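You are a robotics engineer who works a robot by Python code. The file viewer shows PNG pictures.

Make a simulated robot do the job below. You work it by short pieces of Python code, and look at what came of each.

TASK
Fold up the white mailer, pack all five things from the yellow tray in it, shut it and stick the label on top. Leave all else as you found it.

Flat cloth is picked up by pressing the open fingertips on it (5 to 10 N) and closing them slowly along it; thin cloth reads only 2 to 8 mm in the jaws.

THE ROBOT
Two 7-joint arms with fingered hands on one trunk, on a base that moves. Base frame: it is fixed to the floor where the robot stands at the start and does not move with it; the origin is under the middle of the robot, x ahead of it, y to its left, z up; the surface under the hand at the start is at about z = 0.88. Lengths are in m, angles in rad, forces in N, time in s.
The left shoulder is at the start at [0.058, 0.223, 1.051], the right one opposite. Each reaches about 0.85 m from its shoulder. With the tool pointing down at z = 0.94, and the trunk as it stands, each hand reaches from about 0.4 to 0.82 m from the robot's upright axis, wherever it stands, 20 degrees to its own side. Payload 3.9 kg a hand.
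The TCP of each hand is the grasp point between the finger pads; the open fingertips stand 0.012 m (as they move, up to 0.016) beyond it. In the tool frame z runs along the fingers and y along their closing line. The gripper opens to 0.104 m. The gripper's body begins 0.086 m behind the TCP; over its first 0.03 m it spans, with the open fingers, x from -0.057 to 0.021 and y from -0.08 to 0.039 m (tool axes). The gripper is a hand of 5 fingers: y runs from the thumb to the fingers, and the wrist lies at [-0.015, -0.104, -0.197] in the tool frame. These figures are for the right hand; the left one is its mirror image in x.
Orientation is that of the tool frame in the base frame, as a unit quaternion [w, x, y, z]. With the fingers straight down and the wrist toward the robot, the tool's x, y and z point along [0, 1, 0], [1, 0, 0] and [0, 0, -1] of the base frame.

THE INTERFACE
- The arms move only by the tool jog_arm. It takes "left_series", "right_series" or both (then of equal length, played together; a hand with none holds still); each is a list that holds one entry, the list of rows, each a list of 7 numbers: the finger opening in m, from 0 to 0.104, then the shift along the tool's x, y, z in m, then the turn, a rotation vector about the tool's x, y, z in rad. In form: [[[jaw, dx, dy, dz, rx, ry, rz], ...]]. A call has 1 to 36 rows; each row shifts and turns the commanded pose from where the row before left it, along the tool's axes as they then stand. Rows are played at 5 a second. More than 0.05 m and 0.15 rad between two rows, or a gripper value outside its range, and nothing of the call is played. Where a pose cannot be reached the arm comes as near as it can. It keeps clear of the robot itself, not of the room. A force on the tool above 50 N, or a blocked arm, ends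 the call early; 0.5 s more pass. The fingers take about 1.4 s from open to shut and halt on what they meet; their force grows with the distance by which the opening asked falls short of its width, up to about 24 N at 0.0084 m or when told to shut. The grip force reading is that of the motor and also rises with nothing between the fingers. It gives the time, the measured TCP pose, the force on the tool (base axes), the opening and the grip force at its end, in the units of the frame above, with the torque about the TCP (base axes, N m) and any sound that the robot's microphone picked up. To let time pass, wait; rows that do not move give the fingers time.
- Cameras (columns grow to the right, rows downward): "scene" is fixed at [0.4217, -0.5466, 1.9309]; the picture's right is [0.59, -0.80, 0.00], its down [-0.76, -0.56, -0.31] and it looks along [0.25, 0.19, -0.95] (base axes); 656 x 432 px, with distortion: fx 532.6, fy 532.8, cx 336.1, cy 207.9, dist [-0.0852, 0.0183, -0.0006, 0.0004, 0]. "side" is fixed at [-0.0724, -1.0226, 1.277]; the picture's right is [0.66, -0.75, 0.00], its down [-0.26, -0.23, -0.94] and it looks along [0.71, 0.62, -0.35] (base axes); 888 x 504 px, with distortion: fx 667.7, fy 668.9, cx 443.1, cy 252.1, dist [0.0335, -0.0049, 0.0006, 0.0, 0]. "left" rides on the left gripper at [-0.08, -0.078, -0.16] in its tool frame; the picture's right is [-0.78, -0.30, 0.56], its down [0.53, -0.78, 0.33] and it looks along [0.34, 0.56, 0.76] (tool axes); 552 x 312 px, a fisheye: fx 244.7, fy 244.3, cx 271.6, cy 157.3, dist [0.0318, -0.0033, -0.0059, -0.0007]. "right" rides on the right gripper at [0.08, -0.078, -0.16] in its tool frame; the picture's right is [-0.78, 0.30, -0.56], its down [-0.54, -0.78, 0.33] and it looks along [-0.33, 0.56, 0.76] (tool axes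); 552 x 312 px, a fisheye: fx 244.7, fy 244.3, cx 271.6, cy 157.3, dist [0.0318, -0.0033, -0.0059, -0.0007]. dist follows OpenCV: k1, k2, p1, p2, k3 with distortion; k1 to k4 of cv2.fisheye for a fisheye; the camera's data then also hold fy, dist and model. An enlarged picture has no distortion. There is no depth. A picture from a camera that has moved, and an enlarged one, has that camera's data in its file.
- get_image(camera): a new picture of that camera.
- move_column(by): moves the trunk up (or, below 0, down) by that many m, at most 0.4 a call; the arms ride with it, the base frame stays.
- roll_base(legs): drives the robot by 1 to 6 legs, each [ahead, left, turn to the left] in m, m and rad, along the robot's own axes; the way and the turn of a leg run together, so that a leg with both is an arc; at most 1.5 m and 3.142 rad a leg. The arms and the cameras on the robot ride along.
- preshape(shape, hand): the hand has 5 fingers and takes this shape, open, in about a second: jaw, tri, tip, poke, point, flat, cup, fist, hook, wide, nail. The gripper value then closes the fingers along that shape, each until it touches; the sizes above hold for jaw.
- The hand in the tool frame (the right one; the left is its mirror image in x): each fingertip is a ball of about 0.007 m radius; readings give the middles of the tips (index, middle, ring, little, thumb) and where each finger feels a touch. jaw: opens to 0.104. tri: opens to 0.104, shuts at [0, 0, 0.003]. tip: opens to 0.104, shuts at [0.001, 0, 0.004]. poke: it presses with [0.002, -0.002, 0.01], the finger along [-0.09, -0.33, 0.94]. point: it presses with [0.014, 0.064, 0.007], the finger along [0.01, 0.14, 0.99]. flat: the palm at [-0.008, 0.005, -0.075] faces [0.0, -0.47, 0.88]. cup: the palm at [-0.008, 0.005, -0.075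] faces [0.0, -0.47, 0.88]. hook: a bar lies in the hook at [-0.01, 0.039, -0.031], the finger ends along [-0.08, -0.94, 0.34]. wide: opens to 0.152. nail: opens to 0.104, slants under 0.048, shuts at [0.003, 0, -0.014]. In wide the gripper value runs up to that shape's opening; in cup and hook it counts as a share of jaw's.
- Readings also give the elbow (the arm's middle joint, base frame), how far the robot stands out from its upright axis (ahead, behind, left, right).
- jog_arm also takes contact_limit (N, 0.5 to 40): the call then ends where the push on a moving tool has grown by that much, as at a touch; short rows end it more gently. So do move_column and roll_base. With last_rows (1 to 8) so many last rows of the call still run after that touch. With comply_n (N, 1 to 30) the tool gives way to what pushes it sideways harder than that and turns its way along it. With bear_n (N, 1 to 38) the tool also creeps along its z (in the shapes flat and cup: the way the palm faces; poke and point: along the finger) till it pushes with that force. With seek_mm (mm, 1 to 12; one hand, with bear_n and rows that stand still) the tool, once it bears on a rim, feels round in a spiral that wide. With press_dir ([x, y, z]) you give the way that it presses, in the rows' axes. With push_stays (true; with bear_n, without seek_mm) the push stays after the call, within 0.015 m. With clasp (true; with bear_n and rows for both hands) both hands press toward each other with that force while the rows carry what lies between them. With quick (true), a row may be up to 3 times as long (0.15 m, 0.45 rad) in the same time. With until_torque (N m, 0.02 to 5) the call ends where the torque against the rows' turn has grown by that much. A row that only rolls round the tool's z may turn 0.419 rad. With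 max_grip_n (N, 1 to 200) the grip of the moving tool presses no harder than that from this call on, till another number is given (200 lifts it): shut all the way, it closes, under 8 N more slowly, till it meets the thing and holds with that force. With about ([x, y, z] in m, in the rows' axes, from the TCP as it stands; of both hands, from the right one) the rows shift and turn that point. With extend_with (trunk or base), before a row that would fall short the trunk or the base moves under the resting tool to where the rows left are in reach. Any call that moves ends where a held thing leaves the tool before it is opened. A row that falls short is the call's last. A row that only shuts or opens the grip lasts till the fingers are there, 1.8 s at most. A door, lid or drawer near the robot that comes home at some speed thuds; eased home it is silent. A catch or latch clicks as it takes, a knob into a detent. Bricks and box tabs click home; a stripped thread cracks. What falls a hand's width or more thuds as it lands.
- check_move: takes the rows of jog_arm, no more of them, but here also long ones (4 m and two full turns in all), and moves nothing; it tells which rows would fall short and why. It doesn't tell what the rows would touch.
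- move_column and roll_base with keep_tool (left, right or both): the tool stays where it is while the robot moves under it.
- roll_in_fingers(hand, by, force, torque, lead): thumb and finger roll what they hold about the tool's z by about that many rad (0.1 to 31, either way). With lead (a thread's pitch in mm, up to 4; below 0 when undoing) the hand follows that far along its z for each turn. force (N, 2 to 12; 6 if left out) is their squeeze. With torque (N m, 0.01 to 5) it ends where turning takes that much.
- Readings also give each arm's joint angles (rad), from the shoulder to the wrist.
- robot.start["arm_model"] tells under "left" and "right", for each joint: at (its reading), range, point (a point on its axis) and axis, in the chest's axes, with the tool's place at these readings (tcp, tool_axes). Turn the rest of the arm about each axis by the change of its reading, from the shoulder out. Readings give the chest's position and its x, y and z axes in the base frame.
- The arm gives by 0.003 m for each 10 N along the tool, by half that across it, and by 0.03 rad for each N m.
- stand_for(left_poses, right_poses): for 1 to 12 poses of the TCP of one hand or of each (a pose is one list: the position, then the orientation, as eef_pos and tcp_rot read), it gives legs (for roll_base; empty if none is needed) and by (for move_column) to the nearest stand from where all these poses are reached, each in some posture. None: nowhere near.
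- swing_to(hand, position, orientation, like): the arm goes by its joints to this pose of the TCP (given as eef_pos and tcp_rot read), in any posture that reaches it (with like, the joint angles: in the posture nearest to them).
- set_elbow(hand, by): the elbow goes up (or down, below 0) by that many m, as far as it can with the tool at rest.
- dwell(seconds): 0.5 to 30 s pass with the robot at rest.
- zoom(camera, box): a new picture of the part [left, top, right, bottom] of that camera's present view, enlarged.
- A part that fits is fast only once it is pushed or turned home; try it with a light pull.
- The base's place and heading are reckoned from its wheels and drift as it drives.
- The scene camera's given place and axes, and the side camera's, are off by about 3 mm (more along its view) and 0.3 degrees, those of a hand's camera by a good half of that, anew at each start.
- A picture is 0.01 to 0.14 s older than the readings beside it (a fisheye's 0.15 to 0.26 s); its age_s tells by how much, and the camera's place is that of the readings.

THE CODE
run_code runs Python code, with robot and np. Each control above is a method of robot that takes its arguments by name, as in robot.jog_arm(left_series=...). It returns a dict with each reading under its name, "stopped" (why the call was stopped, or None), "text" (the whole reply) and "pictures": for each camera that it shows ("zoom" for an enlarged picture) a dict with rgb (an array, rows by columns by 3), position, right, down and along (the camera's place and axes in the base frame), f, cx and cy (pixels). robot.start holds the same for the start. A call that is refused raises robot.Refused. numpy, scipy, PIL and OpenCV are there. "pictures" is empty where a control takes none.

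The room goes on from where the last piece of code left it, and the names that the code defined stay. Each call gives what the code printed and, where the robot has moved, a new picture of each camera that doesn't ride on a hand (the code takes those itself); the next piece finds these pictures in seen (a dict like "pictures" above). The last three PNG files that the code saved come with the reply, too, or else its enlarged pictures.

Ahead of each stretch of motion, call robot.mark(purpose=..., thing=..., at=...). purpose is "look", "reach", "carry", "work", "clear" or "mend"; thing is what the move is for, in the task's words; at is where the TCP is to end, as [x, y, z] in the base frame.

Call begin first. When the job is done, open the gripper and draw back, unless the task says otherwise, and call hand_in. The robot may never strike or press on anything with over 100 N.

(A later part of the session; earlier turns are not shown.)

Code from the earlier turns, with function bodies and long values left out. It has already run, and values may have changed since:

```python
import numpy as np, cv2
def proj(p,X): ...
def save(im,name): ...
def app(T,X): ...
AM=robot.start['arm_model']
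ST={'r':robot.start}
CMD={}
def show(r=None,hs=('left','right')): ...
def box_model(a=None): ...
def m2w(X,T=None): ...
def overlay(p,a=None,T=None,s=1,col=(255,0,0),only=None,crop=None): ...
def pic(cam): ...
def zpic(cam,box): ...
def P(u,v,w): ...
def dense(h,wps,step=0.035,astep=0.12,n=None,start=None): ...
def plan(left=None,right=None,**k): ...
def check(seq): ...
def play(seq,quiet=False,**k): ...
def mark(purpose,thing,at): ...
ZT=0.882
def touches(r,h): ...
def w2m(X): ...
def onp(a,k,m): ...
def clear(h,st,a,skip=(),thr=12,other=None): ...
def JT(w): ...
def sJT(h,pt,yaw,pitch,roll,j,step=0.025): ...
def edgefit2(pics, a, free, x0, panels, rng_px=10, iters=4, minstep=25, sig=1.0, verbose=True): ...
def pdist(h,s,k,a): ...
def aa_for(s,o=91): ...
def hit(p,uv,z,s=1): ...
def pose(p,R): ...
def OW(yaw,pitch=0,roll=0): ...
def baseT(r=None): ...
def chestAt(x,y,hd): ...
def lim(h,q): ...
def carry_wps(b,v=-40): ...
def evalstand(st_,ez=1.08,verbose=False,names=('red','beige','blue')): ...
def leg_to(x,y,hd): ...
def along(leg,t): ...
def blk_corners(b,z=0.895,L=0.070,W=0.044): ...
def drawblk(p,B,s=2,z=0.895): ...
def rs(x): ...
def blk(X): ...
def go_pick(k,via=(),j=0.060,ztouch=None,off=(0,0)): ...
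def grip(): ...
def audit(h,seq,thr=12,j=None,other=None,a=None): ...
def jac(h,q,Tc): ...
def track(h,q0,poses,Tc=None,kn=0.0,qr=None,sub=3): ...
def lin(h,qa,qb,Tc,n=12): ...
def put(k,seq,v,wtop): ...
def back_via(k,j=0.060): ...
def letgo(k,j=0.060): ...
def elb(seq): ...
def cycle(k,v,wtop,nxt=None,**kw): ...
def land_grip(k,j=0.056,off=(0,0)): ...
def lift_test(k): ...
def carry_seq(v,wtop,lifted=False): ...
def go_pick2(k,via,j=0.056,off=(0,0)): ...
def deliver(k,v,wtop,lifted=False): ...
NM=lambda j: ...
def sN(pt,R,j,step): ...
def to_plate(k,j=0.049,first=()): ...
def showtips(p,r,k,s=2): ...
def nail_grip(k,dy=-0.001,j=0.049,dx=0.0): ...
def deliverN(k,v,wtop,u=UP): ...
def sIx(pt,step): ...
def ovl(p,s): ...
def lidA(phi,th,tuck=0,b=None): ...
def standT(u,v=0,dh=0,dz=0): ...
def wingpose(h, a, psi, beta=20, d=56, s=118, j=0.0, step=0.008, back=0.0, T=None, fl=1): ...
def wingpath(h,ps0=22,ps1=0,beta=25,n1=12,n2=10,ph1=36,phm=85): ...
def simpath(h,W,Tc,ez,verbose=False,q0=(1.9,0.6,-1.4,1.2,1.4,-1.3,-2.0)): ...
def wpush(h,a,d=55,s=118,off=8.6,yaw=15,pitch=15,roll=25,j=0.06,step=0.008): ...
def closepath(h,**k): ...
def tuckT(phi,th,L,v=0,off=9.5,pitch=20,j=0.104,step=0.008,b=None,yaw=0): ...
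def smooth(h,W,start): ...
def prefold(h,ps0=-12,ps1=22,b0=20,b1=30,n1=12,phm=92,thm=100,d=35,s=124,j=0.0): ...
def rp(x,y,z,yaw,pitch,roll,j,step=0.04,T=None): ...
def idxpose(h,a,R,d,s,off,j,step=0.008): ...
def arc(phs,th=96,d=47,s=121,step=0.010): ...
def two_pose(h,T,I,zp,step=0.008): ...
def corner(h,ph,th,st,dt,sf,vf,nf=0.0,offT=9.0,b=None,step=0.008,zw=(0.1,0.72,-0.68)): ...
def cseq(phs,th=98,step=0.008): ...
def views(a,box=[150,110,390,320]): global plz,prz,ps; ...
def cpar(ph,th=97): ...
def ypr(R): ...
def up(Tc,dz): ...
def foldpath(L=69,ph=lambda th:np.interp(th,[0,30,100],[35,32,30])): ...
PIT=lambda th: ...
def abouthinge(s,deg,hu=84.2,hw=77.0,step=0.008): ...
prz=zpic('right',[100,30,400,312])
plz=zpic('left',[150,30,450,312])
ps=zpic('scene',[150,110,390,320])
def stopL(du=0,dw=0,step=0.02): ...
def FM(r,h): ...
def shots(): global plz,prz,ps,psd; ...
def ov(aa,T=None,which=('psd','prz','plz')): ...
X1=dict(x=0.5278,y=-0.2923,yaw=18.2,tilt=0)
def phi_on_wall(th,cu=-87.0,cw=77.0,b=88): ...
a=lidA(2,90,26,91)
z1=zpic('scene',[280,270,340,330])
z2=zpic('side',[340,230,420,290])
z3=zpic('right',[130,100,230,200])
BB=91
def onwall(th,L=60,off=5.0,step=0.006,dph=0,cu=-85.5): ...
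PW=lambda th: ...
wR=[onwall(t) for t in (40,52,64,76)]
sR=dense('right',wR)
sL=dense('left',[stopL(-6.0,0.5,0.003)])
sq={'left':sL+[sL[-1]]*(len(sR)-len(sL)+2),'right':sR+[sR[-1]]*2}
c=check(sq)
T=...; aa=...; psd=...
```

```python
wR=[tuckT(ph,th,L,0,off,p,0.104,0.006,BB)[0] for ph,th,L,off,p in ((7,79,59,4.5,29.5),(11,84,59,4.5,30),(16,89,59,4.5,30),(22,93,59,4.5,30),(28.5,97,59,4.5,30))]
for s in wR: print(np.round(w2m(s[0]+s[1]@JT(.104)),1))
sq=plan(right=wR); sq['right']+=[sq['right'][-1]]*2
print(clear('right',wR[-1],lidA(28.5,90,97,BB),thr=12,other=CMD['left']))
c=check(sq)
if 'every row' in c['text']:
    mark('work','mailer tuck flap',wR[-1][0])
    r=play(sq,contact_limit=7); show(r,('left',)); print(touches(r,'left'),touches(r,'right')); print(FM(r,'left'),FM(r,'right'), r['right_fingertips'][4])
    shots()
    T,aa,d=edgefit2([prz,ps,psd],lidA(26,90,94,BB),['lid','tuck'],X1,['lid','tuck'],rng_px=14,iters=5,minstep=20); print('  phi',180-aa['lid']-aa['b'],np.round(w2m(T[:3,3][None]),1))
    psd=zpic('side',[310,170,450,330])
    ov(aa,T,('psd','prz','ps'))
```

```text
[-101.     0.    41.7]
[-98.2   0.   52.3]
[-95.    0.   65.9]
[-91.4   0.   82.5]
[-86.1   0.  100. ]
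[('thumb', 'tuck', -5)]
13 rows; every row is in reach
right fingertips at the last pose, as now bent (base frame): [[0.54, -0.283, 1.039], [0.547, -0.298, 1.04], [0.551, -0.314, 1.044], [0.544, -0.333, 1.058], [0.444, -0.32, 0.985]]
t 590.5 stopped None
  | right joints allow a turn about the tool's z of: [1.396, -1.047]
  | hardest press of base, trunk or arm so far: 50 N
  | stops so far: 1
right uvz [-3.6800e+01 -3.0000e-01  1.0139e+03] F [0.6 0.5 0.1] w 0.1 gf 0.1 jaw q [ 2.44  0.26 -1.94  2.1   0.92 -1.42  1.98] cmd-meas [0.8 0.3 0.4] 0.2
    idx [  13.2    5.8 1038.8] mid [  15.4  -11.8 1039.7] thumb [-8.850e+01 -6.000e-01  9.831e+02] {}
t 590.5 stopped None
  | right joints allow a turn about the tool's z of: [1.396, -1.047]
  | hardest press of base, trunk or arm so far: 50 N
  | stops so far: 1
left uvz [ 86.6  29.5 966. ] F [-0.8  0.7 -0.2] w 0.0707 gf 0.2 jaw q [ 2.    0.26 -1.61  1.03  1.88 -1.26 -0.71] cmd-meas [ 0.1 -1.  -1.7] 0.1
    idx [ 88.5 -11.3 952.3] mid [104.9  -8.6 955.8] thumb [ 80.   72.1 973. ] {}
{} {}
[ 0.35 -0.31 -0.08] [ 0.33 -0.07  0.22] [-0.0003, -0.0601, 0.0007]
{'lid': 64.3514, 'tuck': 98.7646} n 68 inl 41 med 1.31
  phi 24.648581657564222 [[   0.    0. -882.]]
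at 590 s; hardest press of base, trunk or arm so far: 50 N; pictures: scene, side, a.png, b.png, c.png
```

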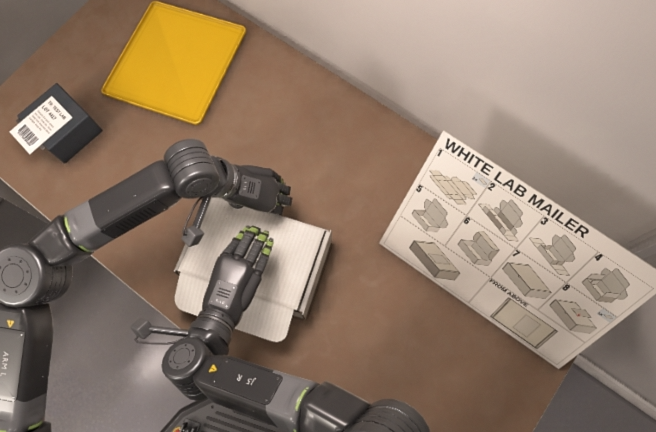

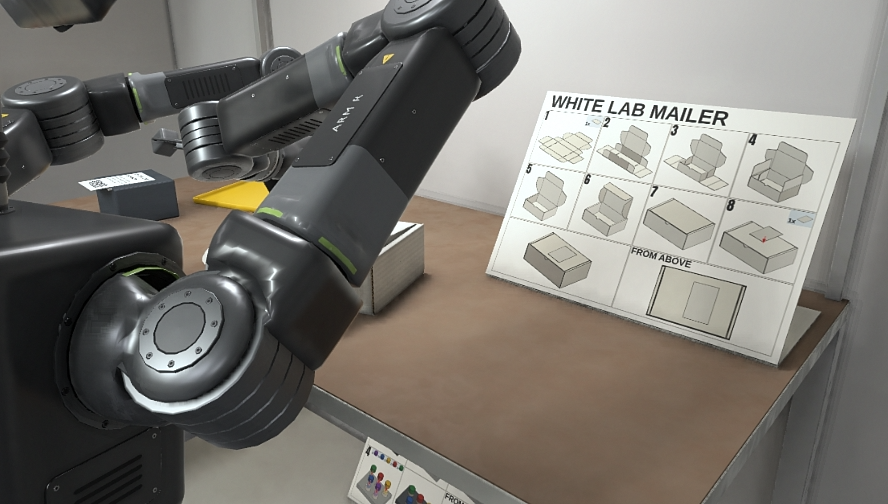

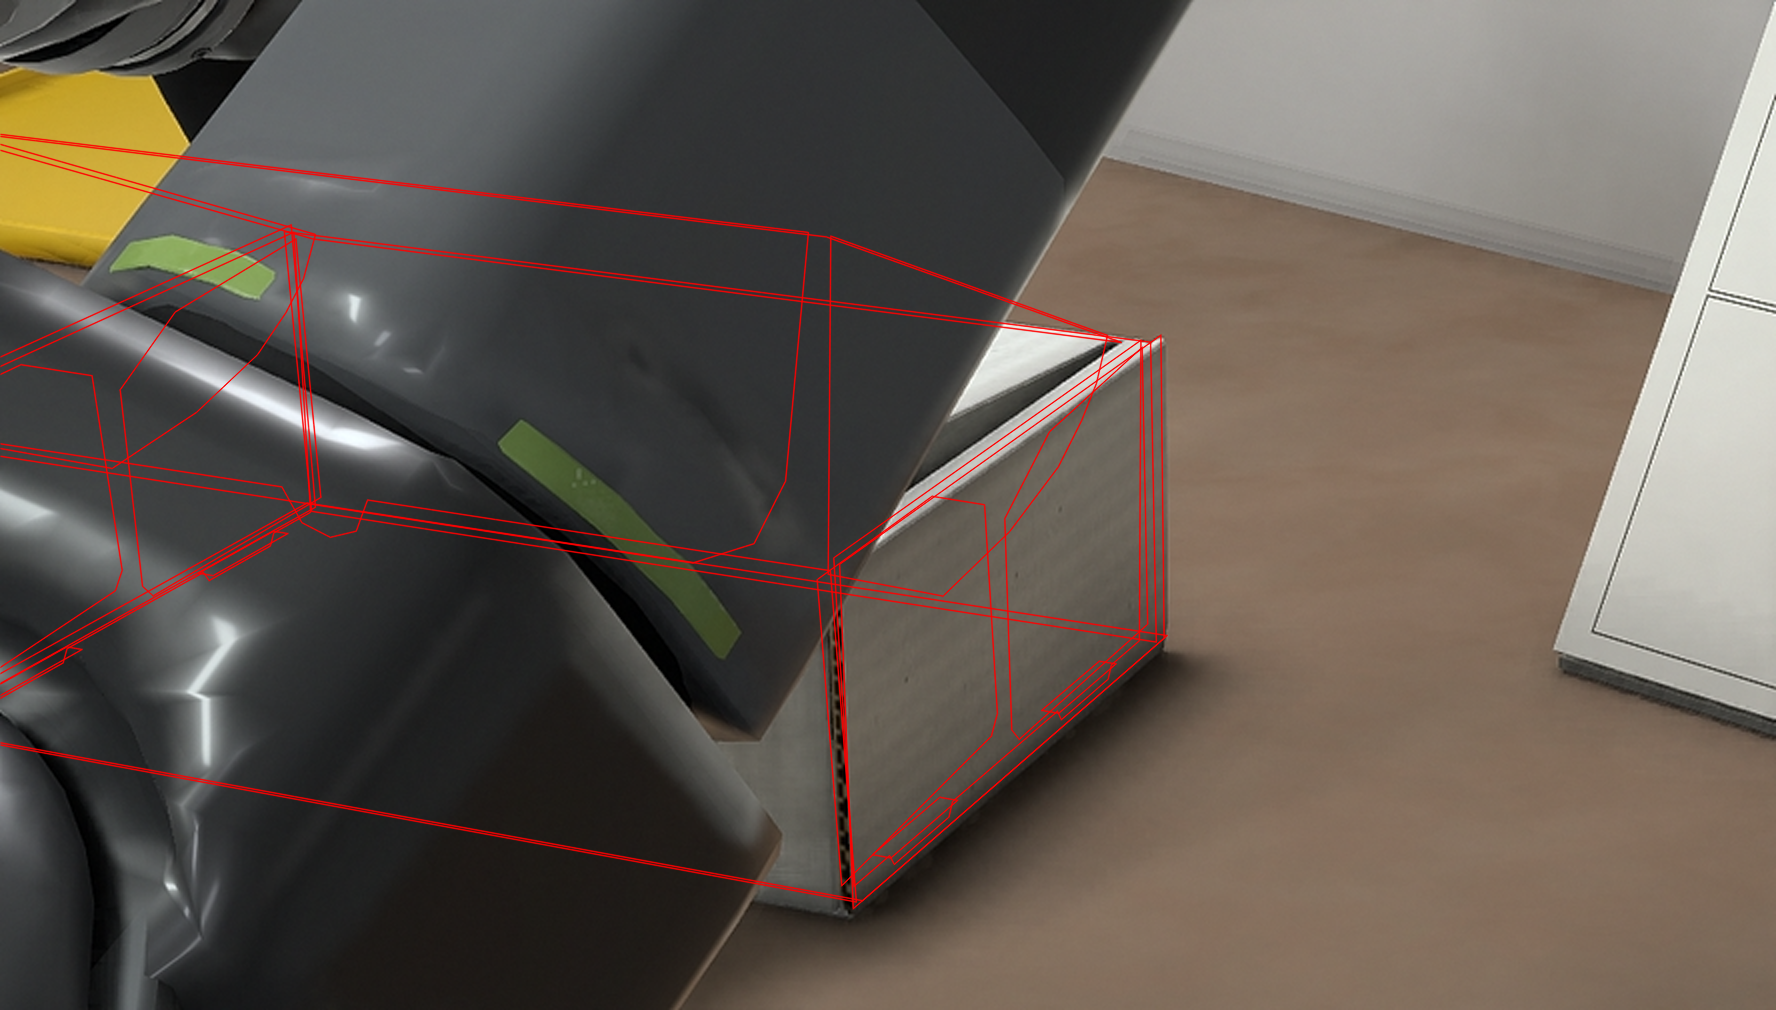

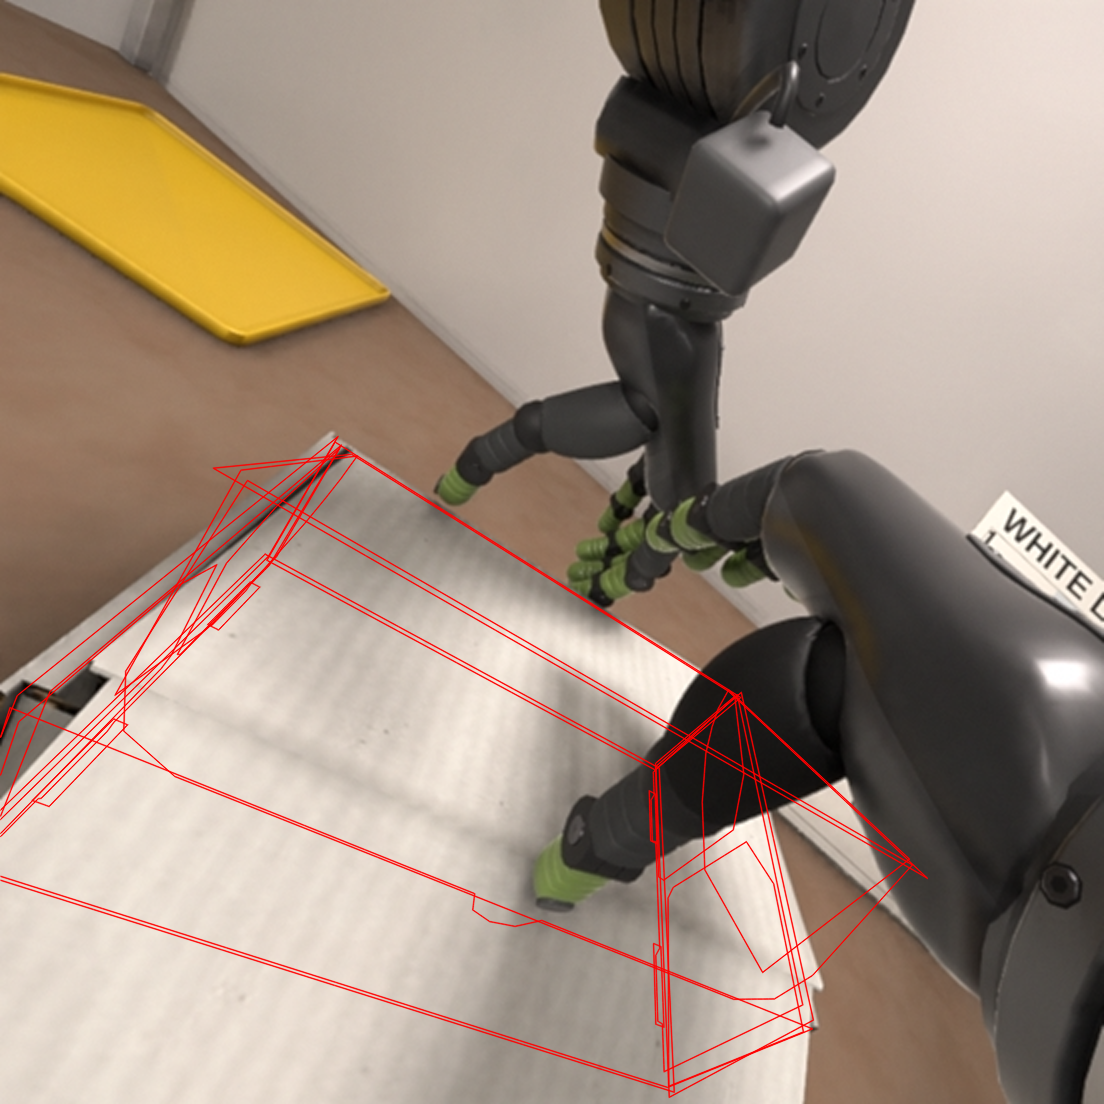

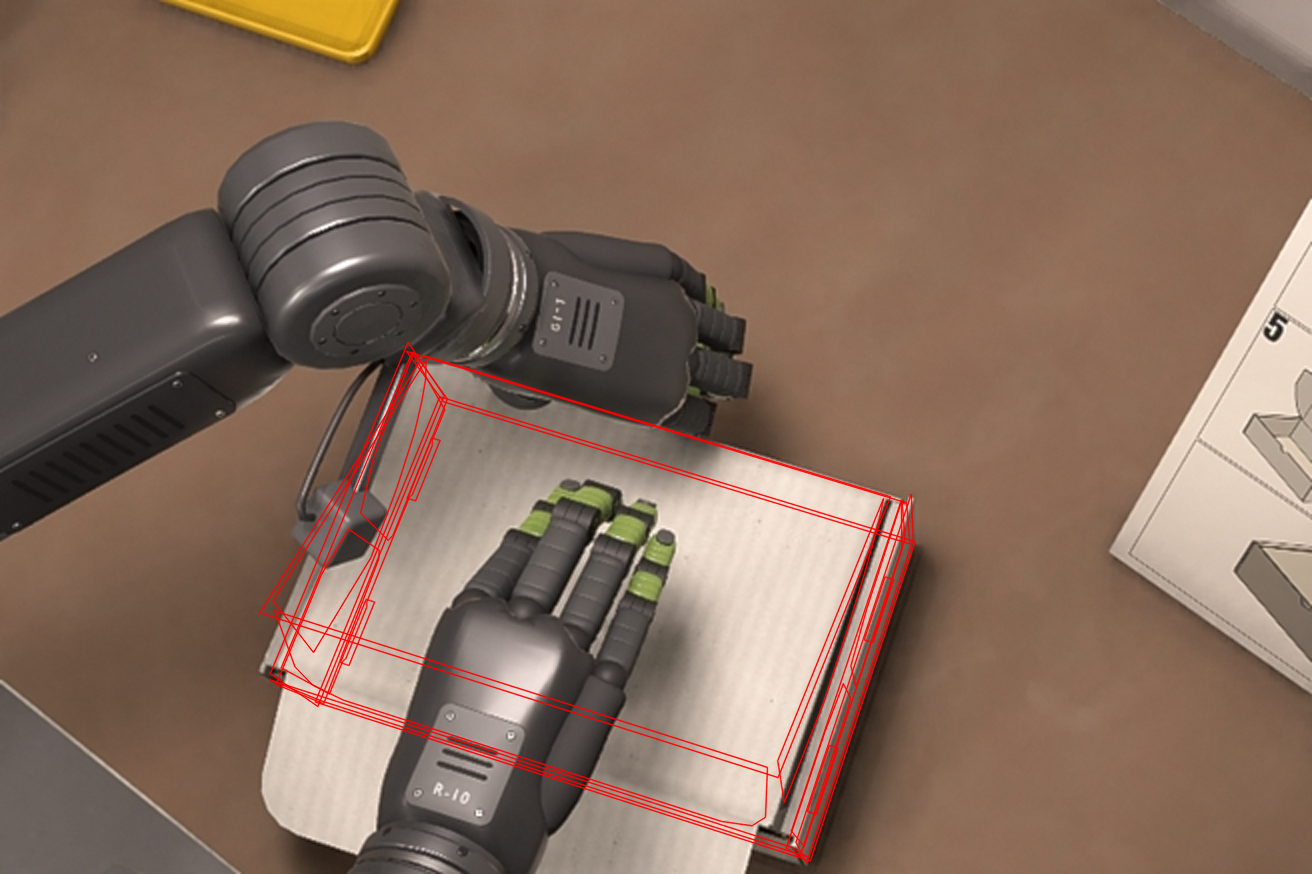

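```python
prz=pic('right'); plz=pic('left'); ps=zpic('scene',[150,160,390,370]); psd=zpic('side',[180,170,450,330])
for a0 in (lidA(5,90,25,BB),lidA(6,90,35,BB)):
    T,aa,d=edgefit2([prz,ps,psd,plz],a0,['lid','tuck','b'],X1,['lid','tuck'],rng_px=10,iters=5,minstep=20); print('  phi',180-aa['lid']-aa['b'])
save(np.vstack([overlay(prz,aa,s=2),overlay(plz,aa,s=2)]),'a.png'); save(overlay(ps,aa,s=2),'b.png'); save(overlay(psd,aa,s=2),'c.png')
```

```text
{'lid': 84.0151, 'tuck': 22.9709, 'b': 89.4056} n 189 inl 134 med 0.96
  phi 6.579265425524852
{'lid': 76.4581, 'tuck': 40.314, 'b': 95.8964} n 184 inl 122 med 0.95
  phi 7.645461526038218
at 590 s; hardest press of base, trunk or arm so far: 50 N; pictures: a.png, b.png, c.png
```

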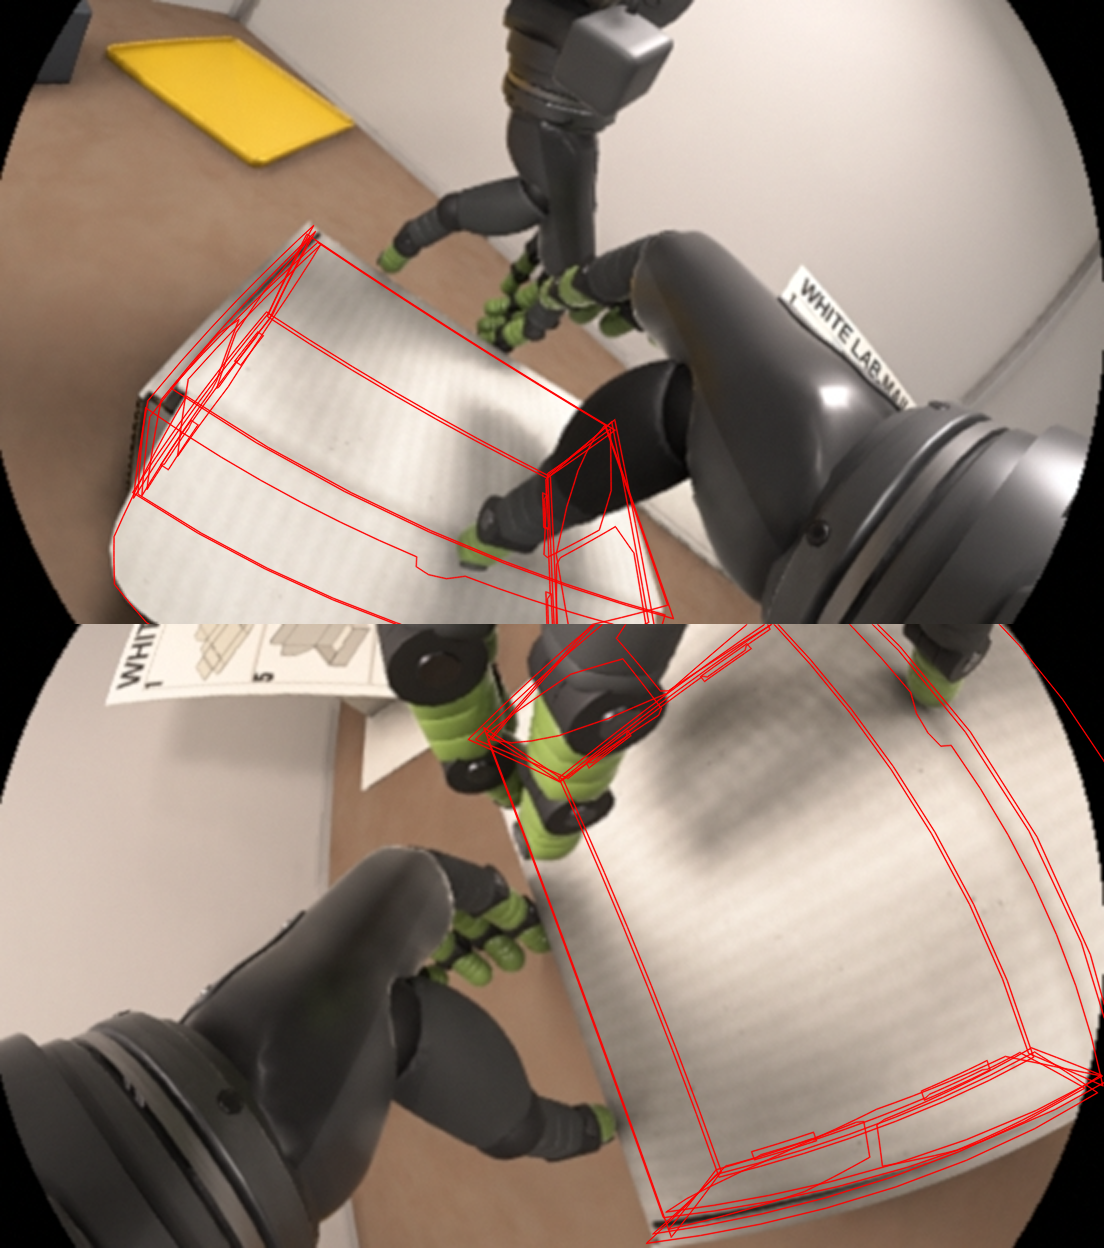

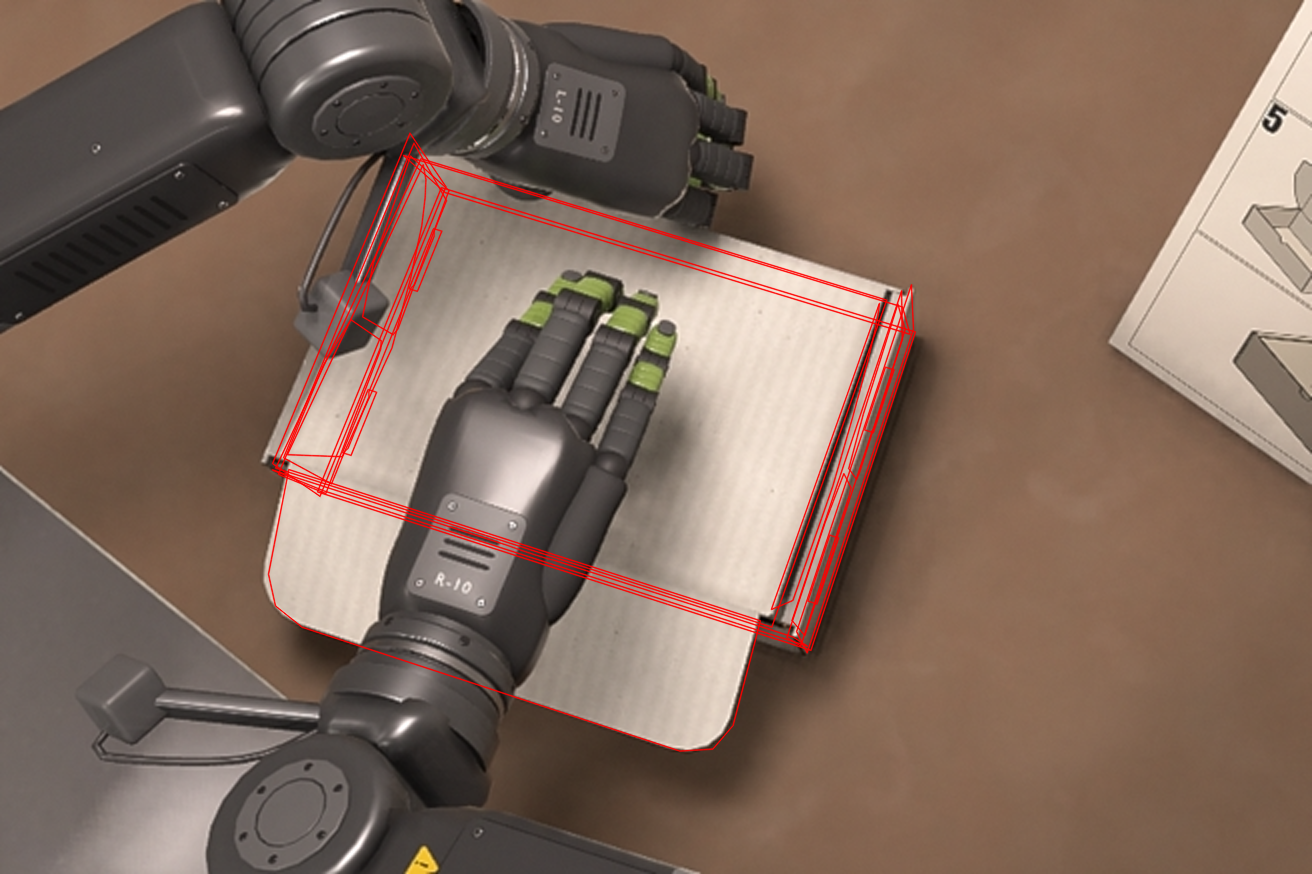

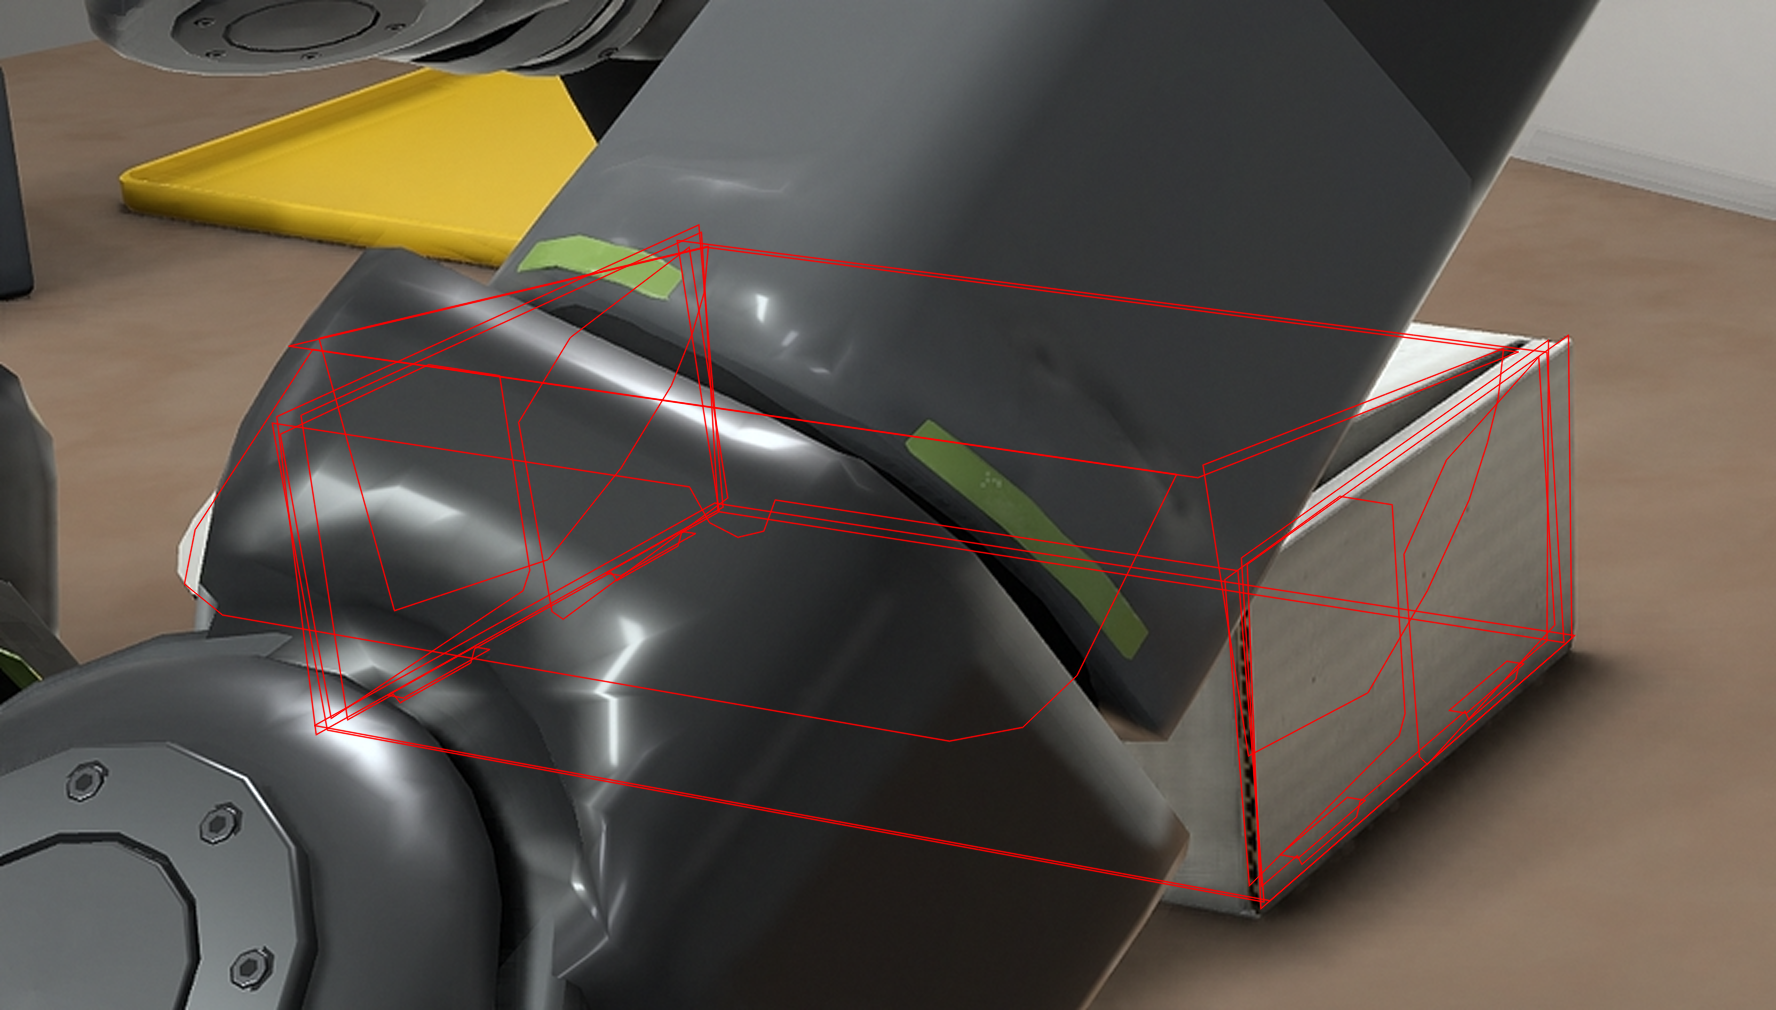

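```python
print(np.round(AM['right']['range'],2))
T,aa,d=edgefit2([prz,ps,psd,plz],lidA(6,90,30,BB),['lid','tuck'],X1,['lid','tuck'],rng_px=8,iters=5,minstep=20); print('  phi',180-aa['lid']-aa['b'],np.round(w2m(onp(aa,'tuck',(393,0,-1.25))),1))
def thR(u,w,p,step=0.02,v=0,j=0.104,yaw=0): return sJT('right',P(u,v,w),yaw,p,0,j,step)
wR=[thR(-120,104,29,0.02),thR(-158,88,28,0.02)]
sq=plan(right=wR+[thR(-160,62,28,0.01)]); print(audit('right',sq,thr=12,a=aa,other=CMD['left']))
c=check(sq)
o=track('right',np.array(ST['r']['right_joint angles']),sq['right']); print(np.round(o[-1][0],2),np.round(o[-1][1],2))
```

```text
[[-1.15  2.97]
 [-0.4   2.57]
 [-2.57  2.57]
 [ 0.03  2.51]
 [-2.86  2.86]
 [-2.01  2.01]
 [-3.    3.  ]]
{'lid': 82.1177, 'tuck': 28.6574} n 184 inl 124 med 0.98
  phi 6.882337040793445 [-146.4    0.    68.8]
{('thumb', 'tuck'): (5, 5)}
7 rows; every row is in reach
right fingertips at the last pose, as now bent (base frame): [[0.471, -0.305, 0.998], [0.478, -0.321, 0.999], [0.483, -0.336, 1.002], [0.477, -0.355, 1.017], [0.375, -0.343, 0.945]]
[ 2.44  0.19 -1.91  2.31  0.97 -1.57  2.2 ] [ 0.39 -0.62  1.25]
at 590 s; hardest press of base, trunk or arm so far: 50 N; pictures: scene, side
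```

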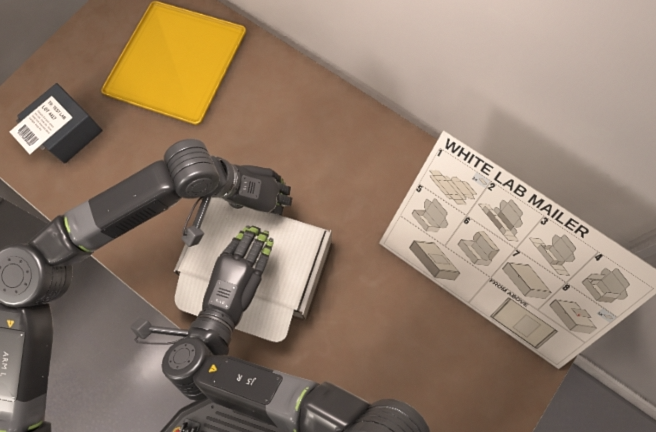

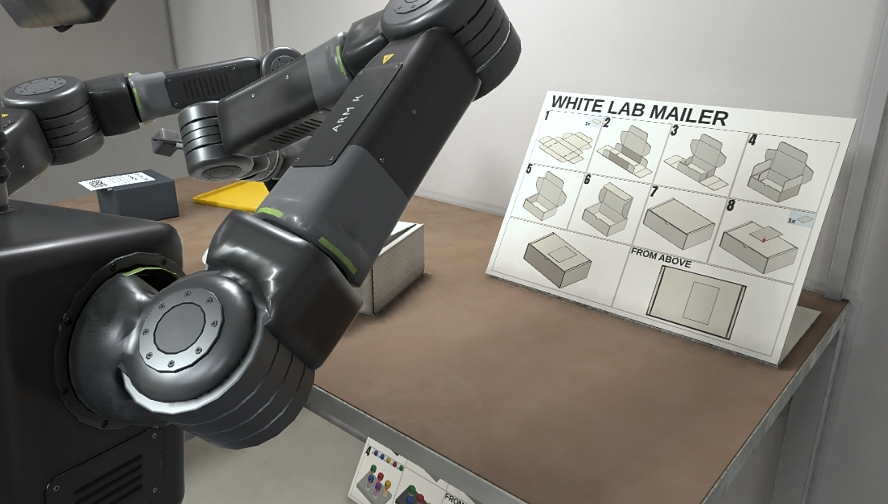

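```python
sq=plan(right=[thR(-120,105,29,0.02),thR(-161,86,28,0.02)]); sq['right']+=[sq['right'][-1]]*2
mark('mend','mailer tuck flap',sq['right'][-1][0])
r=play(sq); print(touches(r,'left'),touches(r,'right')); print(FM(r,'left'),FM(r,'right'), r['right_fingertips'][4])
prz=zpic('right',[100,60,400,312]); plz=pic('left'); ps=zpic('scene',[150,160,390,370]); psd=zpic('side',[180,170,450,330])
T,aa,d=edgefit2([prz,ps,psd,plz],lidA(7,90,29,BB),['lid','tuck'],X1,['lid','tuck'],rng_px=12,iters=5,minstep=20); print('  phi',180-aa['lid']-aa['b'],np.round(w2m(onp(aa,'tuck',(393,0,-1.25))),1))
ov(aa,None,('psd','prz','ps'))
```

```text
t 592.1 stopped None
  | right joints allow a turn about the tool's z of: [1.047, -1.222]
  | hardest press of base, trunk or arm so far: 50 N
  | stops so far: 1
right uvz [-110.2   -2.7  999.5] F [-0.2 -0.3  0.8] w 0.0999 gf 0.0 jaw q [ 2.49  0.21 -1.87  2.29  1.03 -1.55  2.14] cmd-meas [ 0.3  2.7 -0.9] 0.3
    idx [ -59.3    3.3 1022.6] mid [ -57.1  -14.3 1023.5] thumb [-162.8   -3.   970.5] {}
{} {}
[ 0.21 -0.15  0.1 ] [-0.31 -0.09 -0.51] [-0.0003, -0.0601, 0.0007]
{'lid': 82.3163, 'tuck': 34.7925} n 177 inl 109 med 1.07
  phi 6.6837249061467645 [-143.1    0.    61. ]
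at 592 s; hardest press of base, trunk or arm so far: 50 N; pictures: scene, side, a.png, b.png, c.png
```

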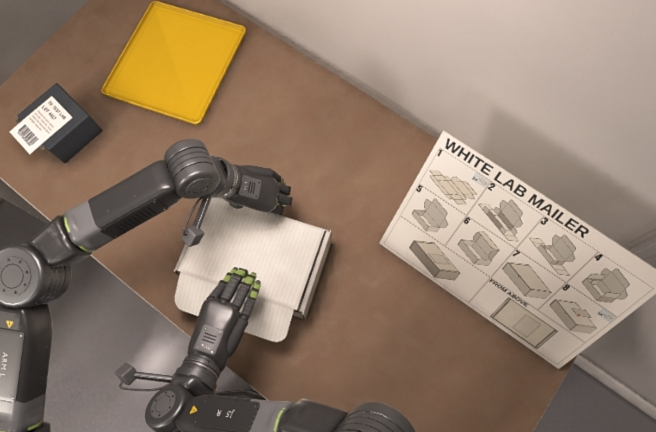

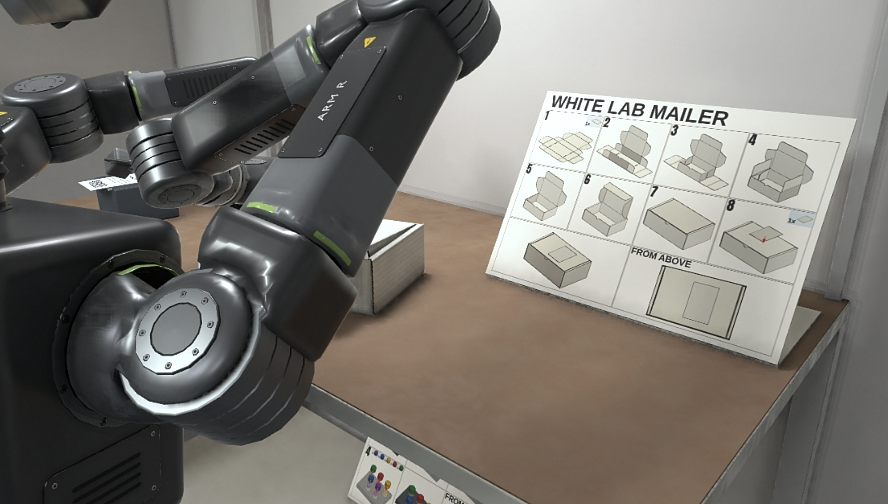

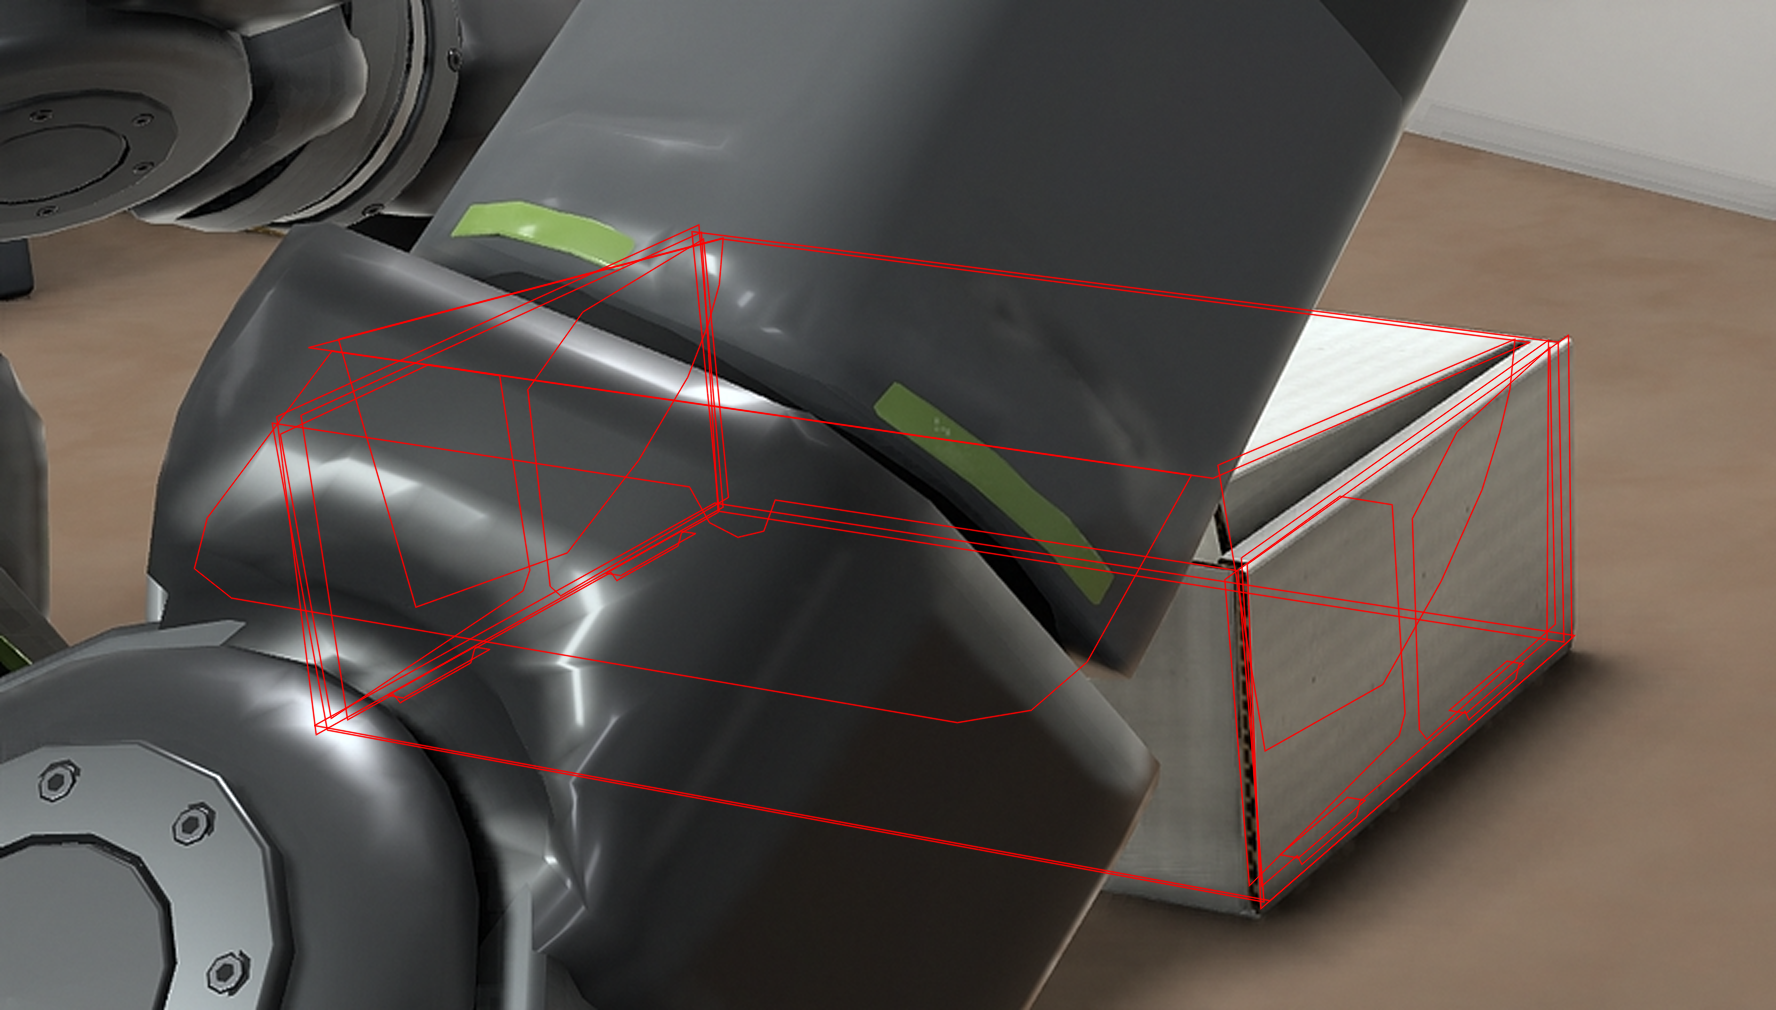

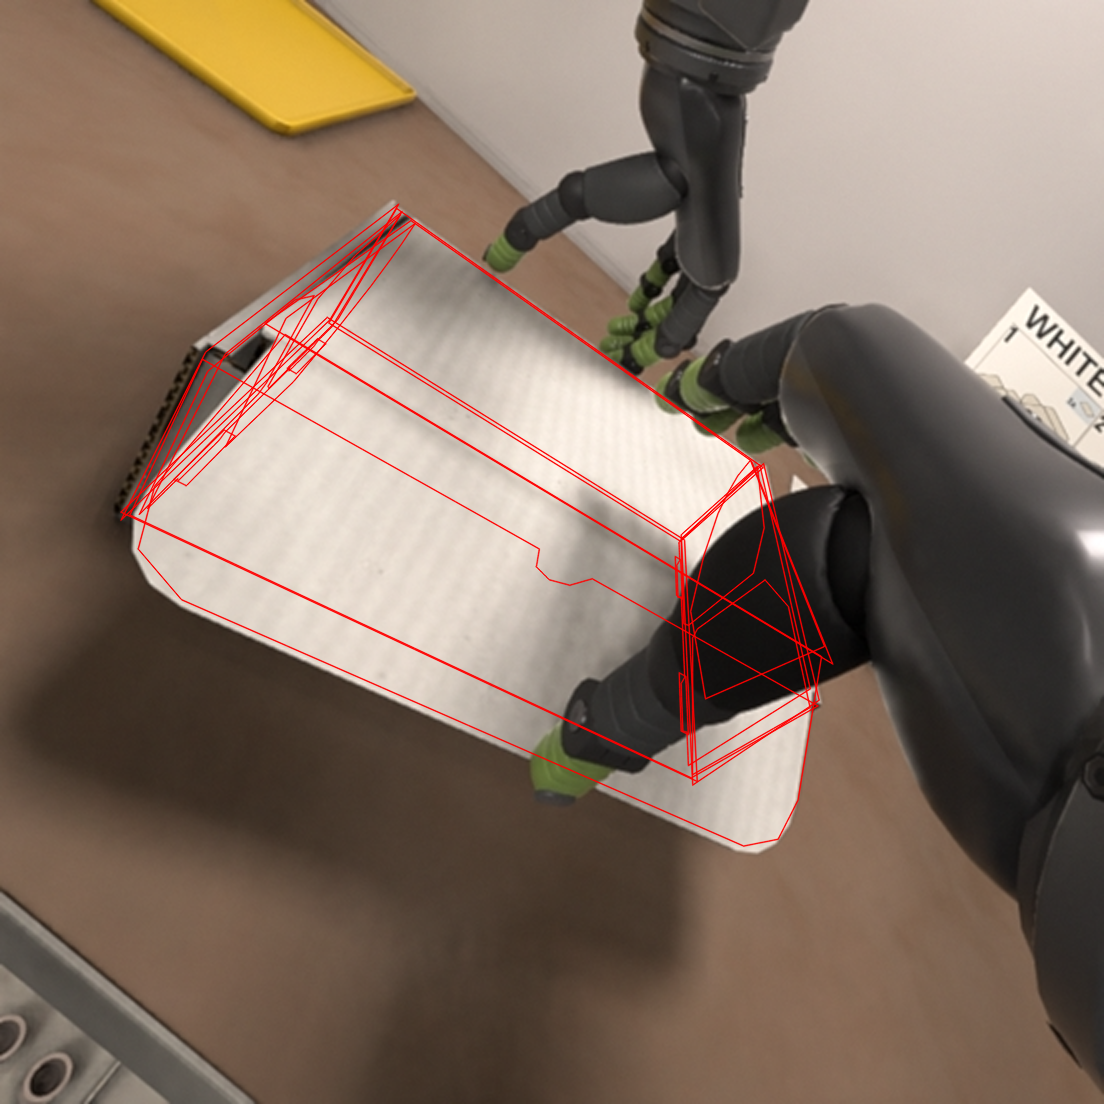

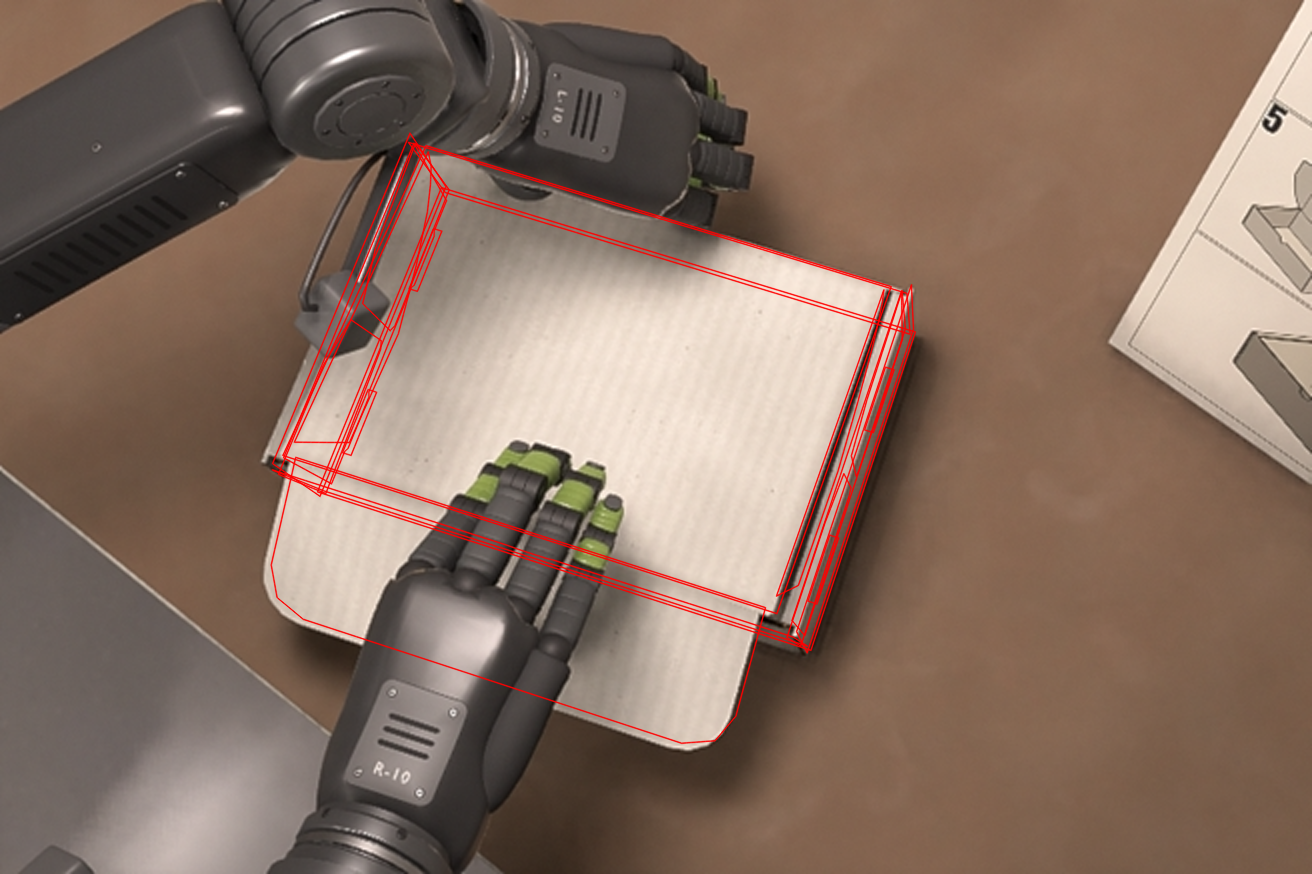

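```python
for pics,free in (([prz,ps],['x','y','yaw','lid','tuck']),([prz],['x','y','yaw','lid','tuck']),([prz,ps,plz],['x','y','yaw','lid','tuck']),([prz,ps],['x','y','yaw','tuck'])):
    T,aa,d=edgefit2(pics,lidA(6,90,32,BB),free,dict(X1,x=X1['x']-0.001),['lid','tuck'],rng_px=12,iters=6,minstep=20)
    print('  phi',round(180-aa['lid']-aa['b'],1),np.round(w2m(m2w(np.array([app(box_model(aa)['tuck'][0],(393,0,-2.5)),app(box_model(aa)['tuck'][0],(320,0,-2.5))]),T)),1), np.round(w2m(T[:3,3][None]),1))
# direct line fit of the free edge
def edgepts(p,u,w,vs,rng=12):
    g=cv2.GaussianBlur(p['rgb'][...,2].astype(np.float32),(0,0),1.0); X=np.array([P(u,v,w) for v in vs]); uv=proj(p,X); n=proj(p,np.array([P(u-3,v,w-1.5) for v in vs]))-uv; n/=np.linalg.norm(n,axis=1)[:,None]
    ss=np.arange(-rng,rng+.01,0.25); q=(uv[:,None]+ss[None,:,None]*n[:,None]).astype(np.float32); pr=cv2.remap(g,q[...,0],q[...,1],cv2.INTER_LINEAR)
    dd=pr[:,:-8]-pr[:,8:]; j=dd.argmax(1); ok=dd.max(1)>30
    return (uv+ss[j+4][:,None]*n)[ok]
E={}
for nm,p,vs in (('r',prz,np.r_[np.arange(15,85,4),np.arange(-85,-35,4)]),('s',ps,np.r_[np.arange(60,88,3),np.arange(-88,-40,3)])):
    e=edgepts(p,-145,64,vs); E[nm]=e
    for w_ in (58,64,70):
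        Xs=w2m(np.array([hit(p,x,ZT+w_/1000) for x in e])); co=np.polyfit(Xs[:,1],Xs[:,0],1); print(nm,w_,len(e),'u at v=0',round(co[1],1),'slope',round(np.degrees(co[0]),2))
```

```text
{'x': 0.5274, 'y': -0.2916, 'yaw': 17.9358, 'lid': 83.5265, 'tuck': 29.187} n 149 inl 116 med 0.56
  phi 5.5 [[-146.6    1.5   63.8]
 [ -79.7    1.2   93.2]] [[-2.00e-01  8.00e-01 -8.82e+02]]
{'x': 0.5272, 'y': -0.2922, 'yaw': 17.8683, 'lid': 83.1908, 'tuck': 31.6117} n 74 inl 74 med 0.04
  phi 5.8 [[-145.8    1.2   62.3]
 [ -80.     0.8   94.1]] [[-6.00e-01  3.00e-01 -8.82e+02]]
{'x': 0.5275, 'y': -0.2915, 'yaw': 17.9266, 'lid': 83.6405, 'tuck': 28.9209} n 182 inl 147 med 0.51
  phi 5.4 [[-146.5    1.6   63.7]
 [ -79.6    1.2   92.8]] [[  -0.     0.9 -882. ]]
{'x': 0.5265, 'y': -0.2917, 'yaw': 17.9736, 'tuck': 31.1836} n 149 inl 123 med 0.72
  phi 6 [[-146.5    1.6   63.6]
 [ -80.4    1.3   94.6]] [[  -1.    1. -882.]]
r 58 31 u at v=0 -143.2 slope 0.17
r 64 31 u at v=0 -147.3 slope 0.17
r 70 31 u at v=0 -151.3 slope 0.17
s 58 26 u at v=0 -145.5 slope 0.23
s 64 26 u at v=0 -145.7 slope 0.23
s 70 26 u at v=0 -145.9 slope 0.23
at 592 s; hardest press of base, trunk or arm so far: 50 N; pictures: none, as the robot has not moved
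```

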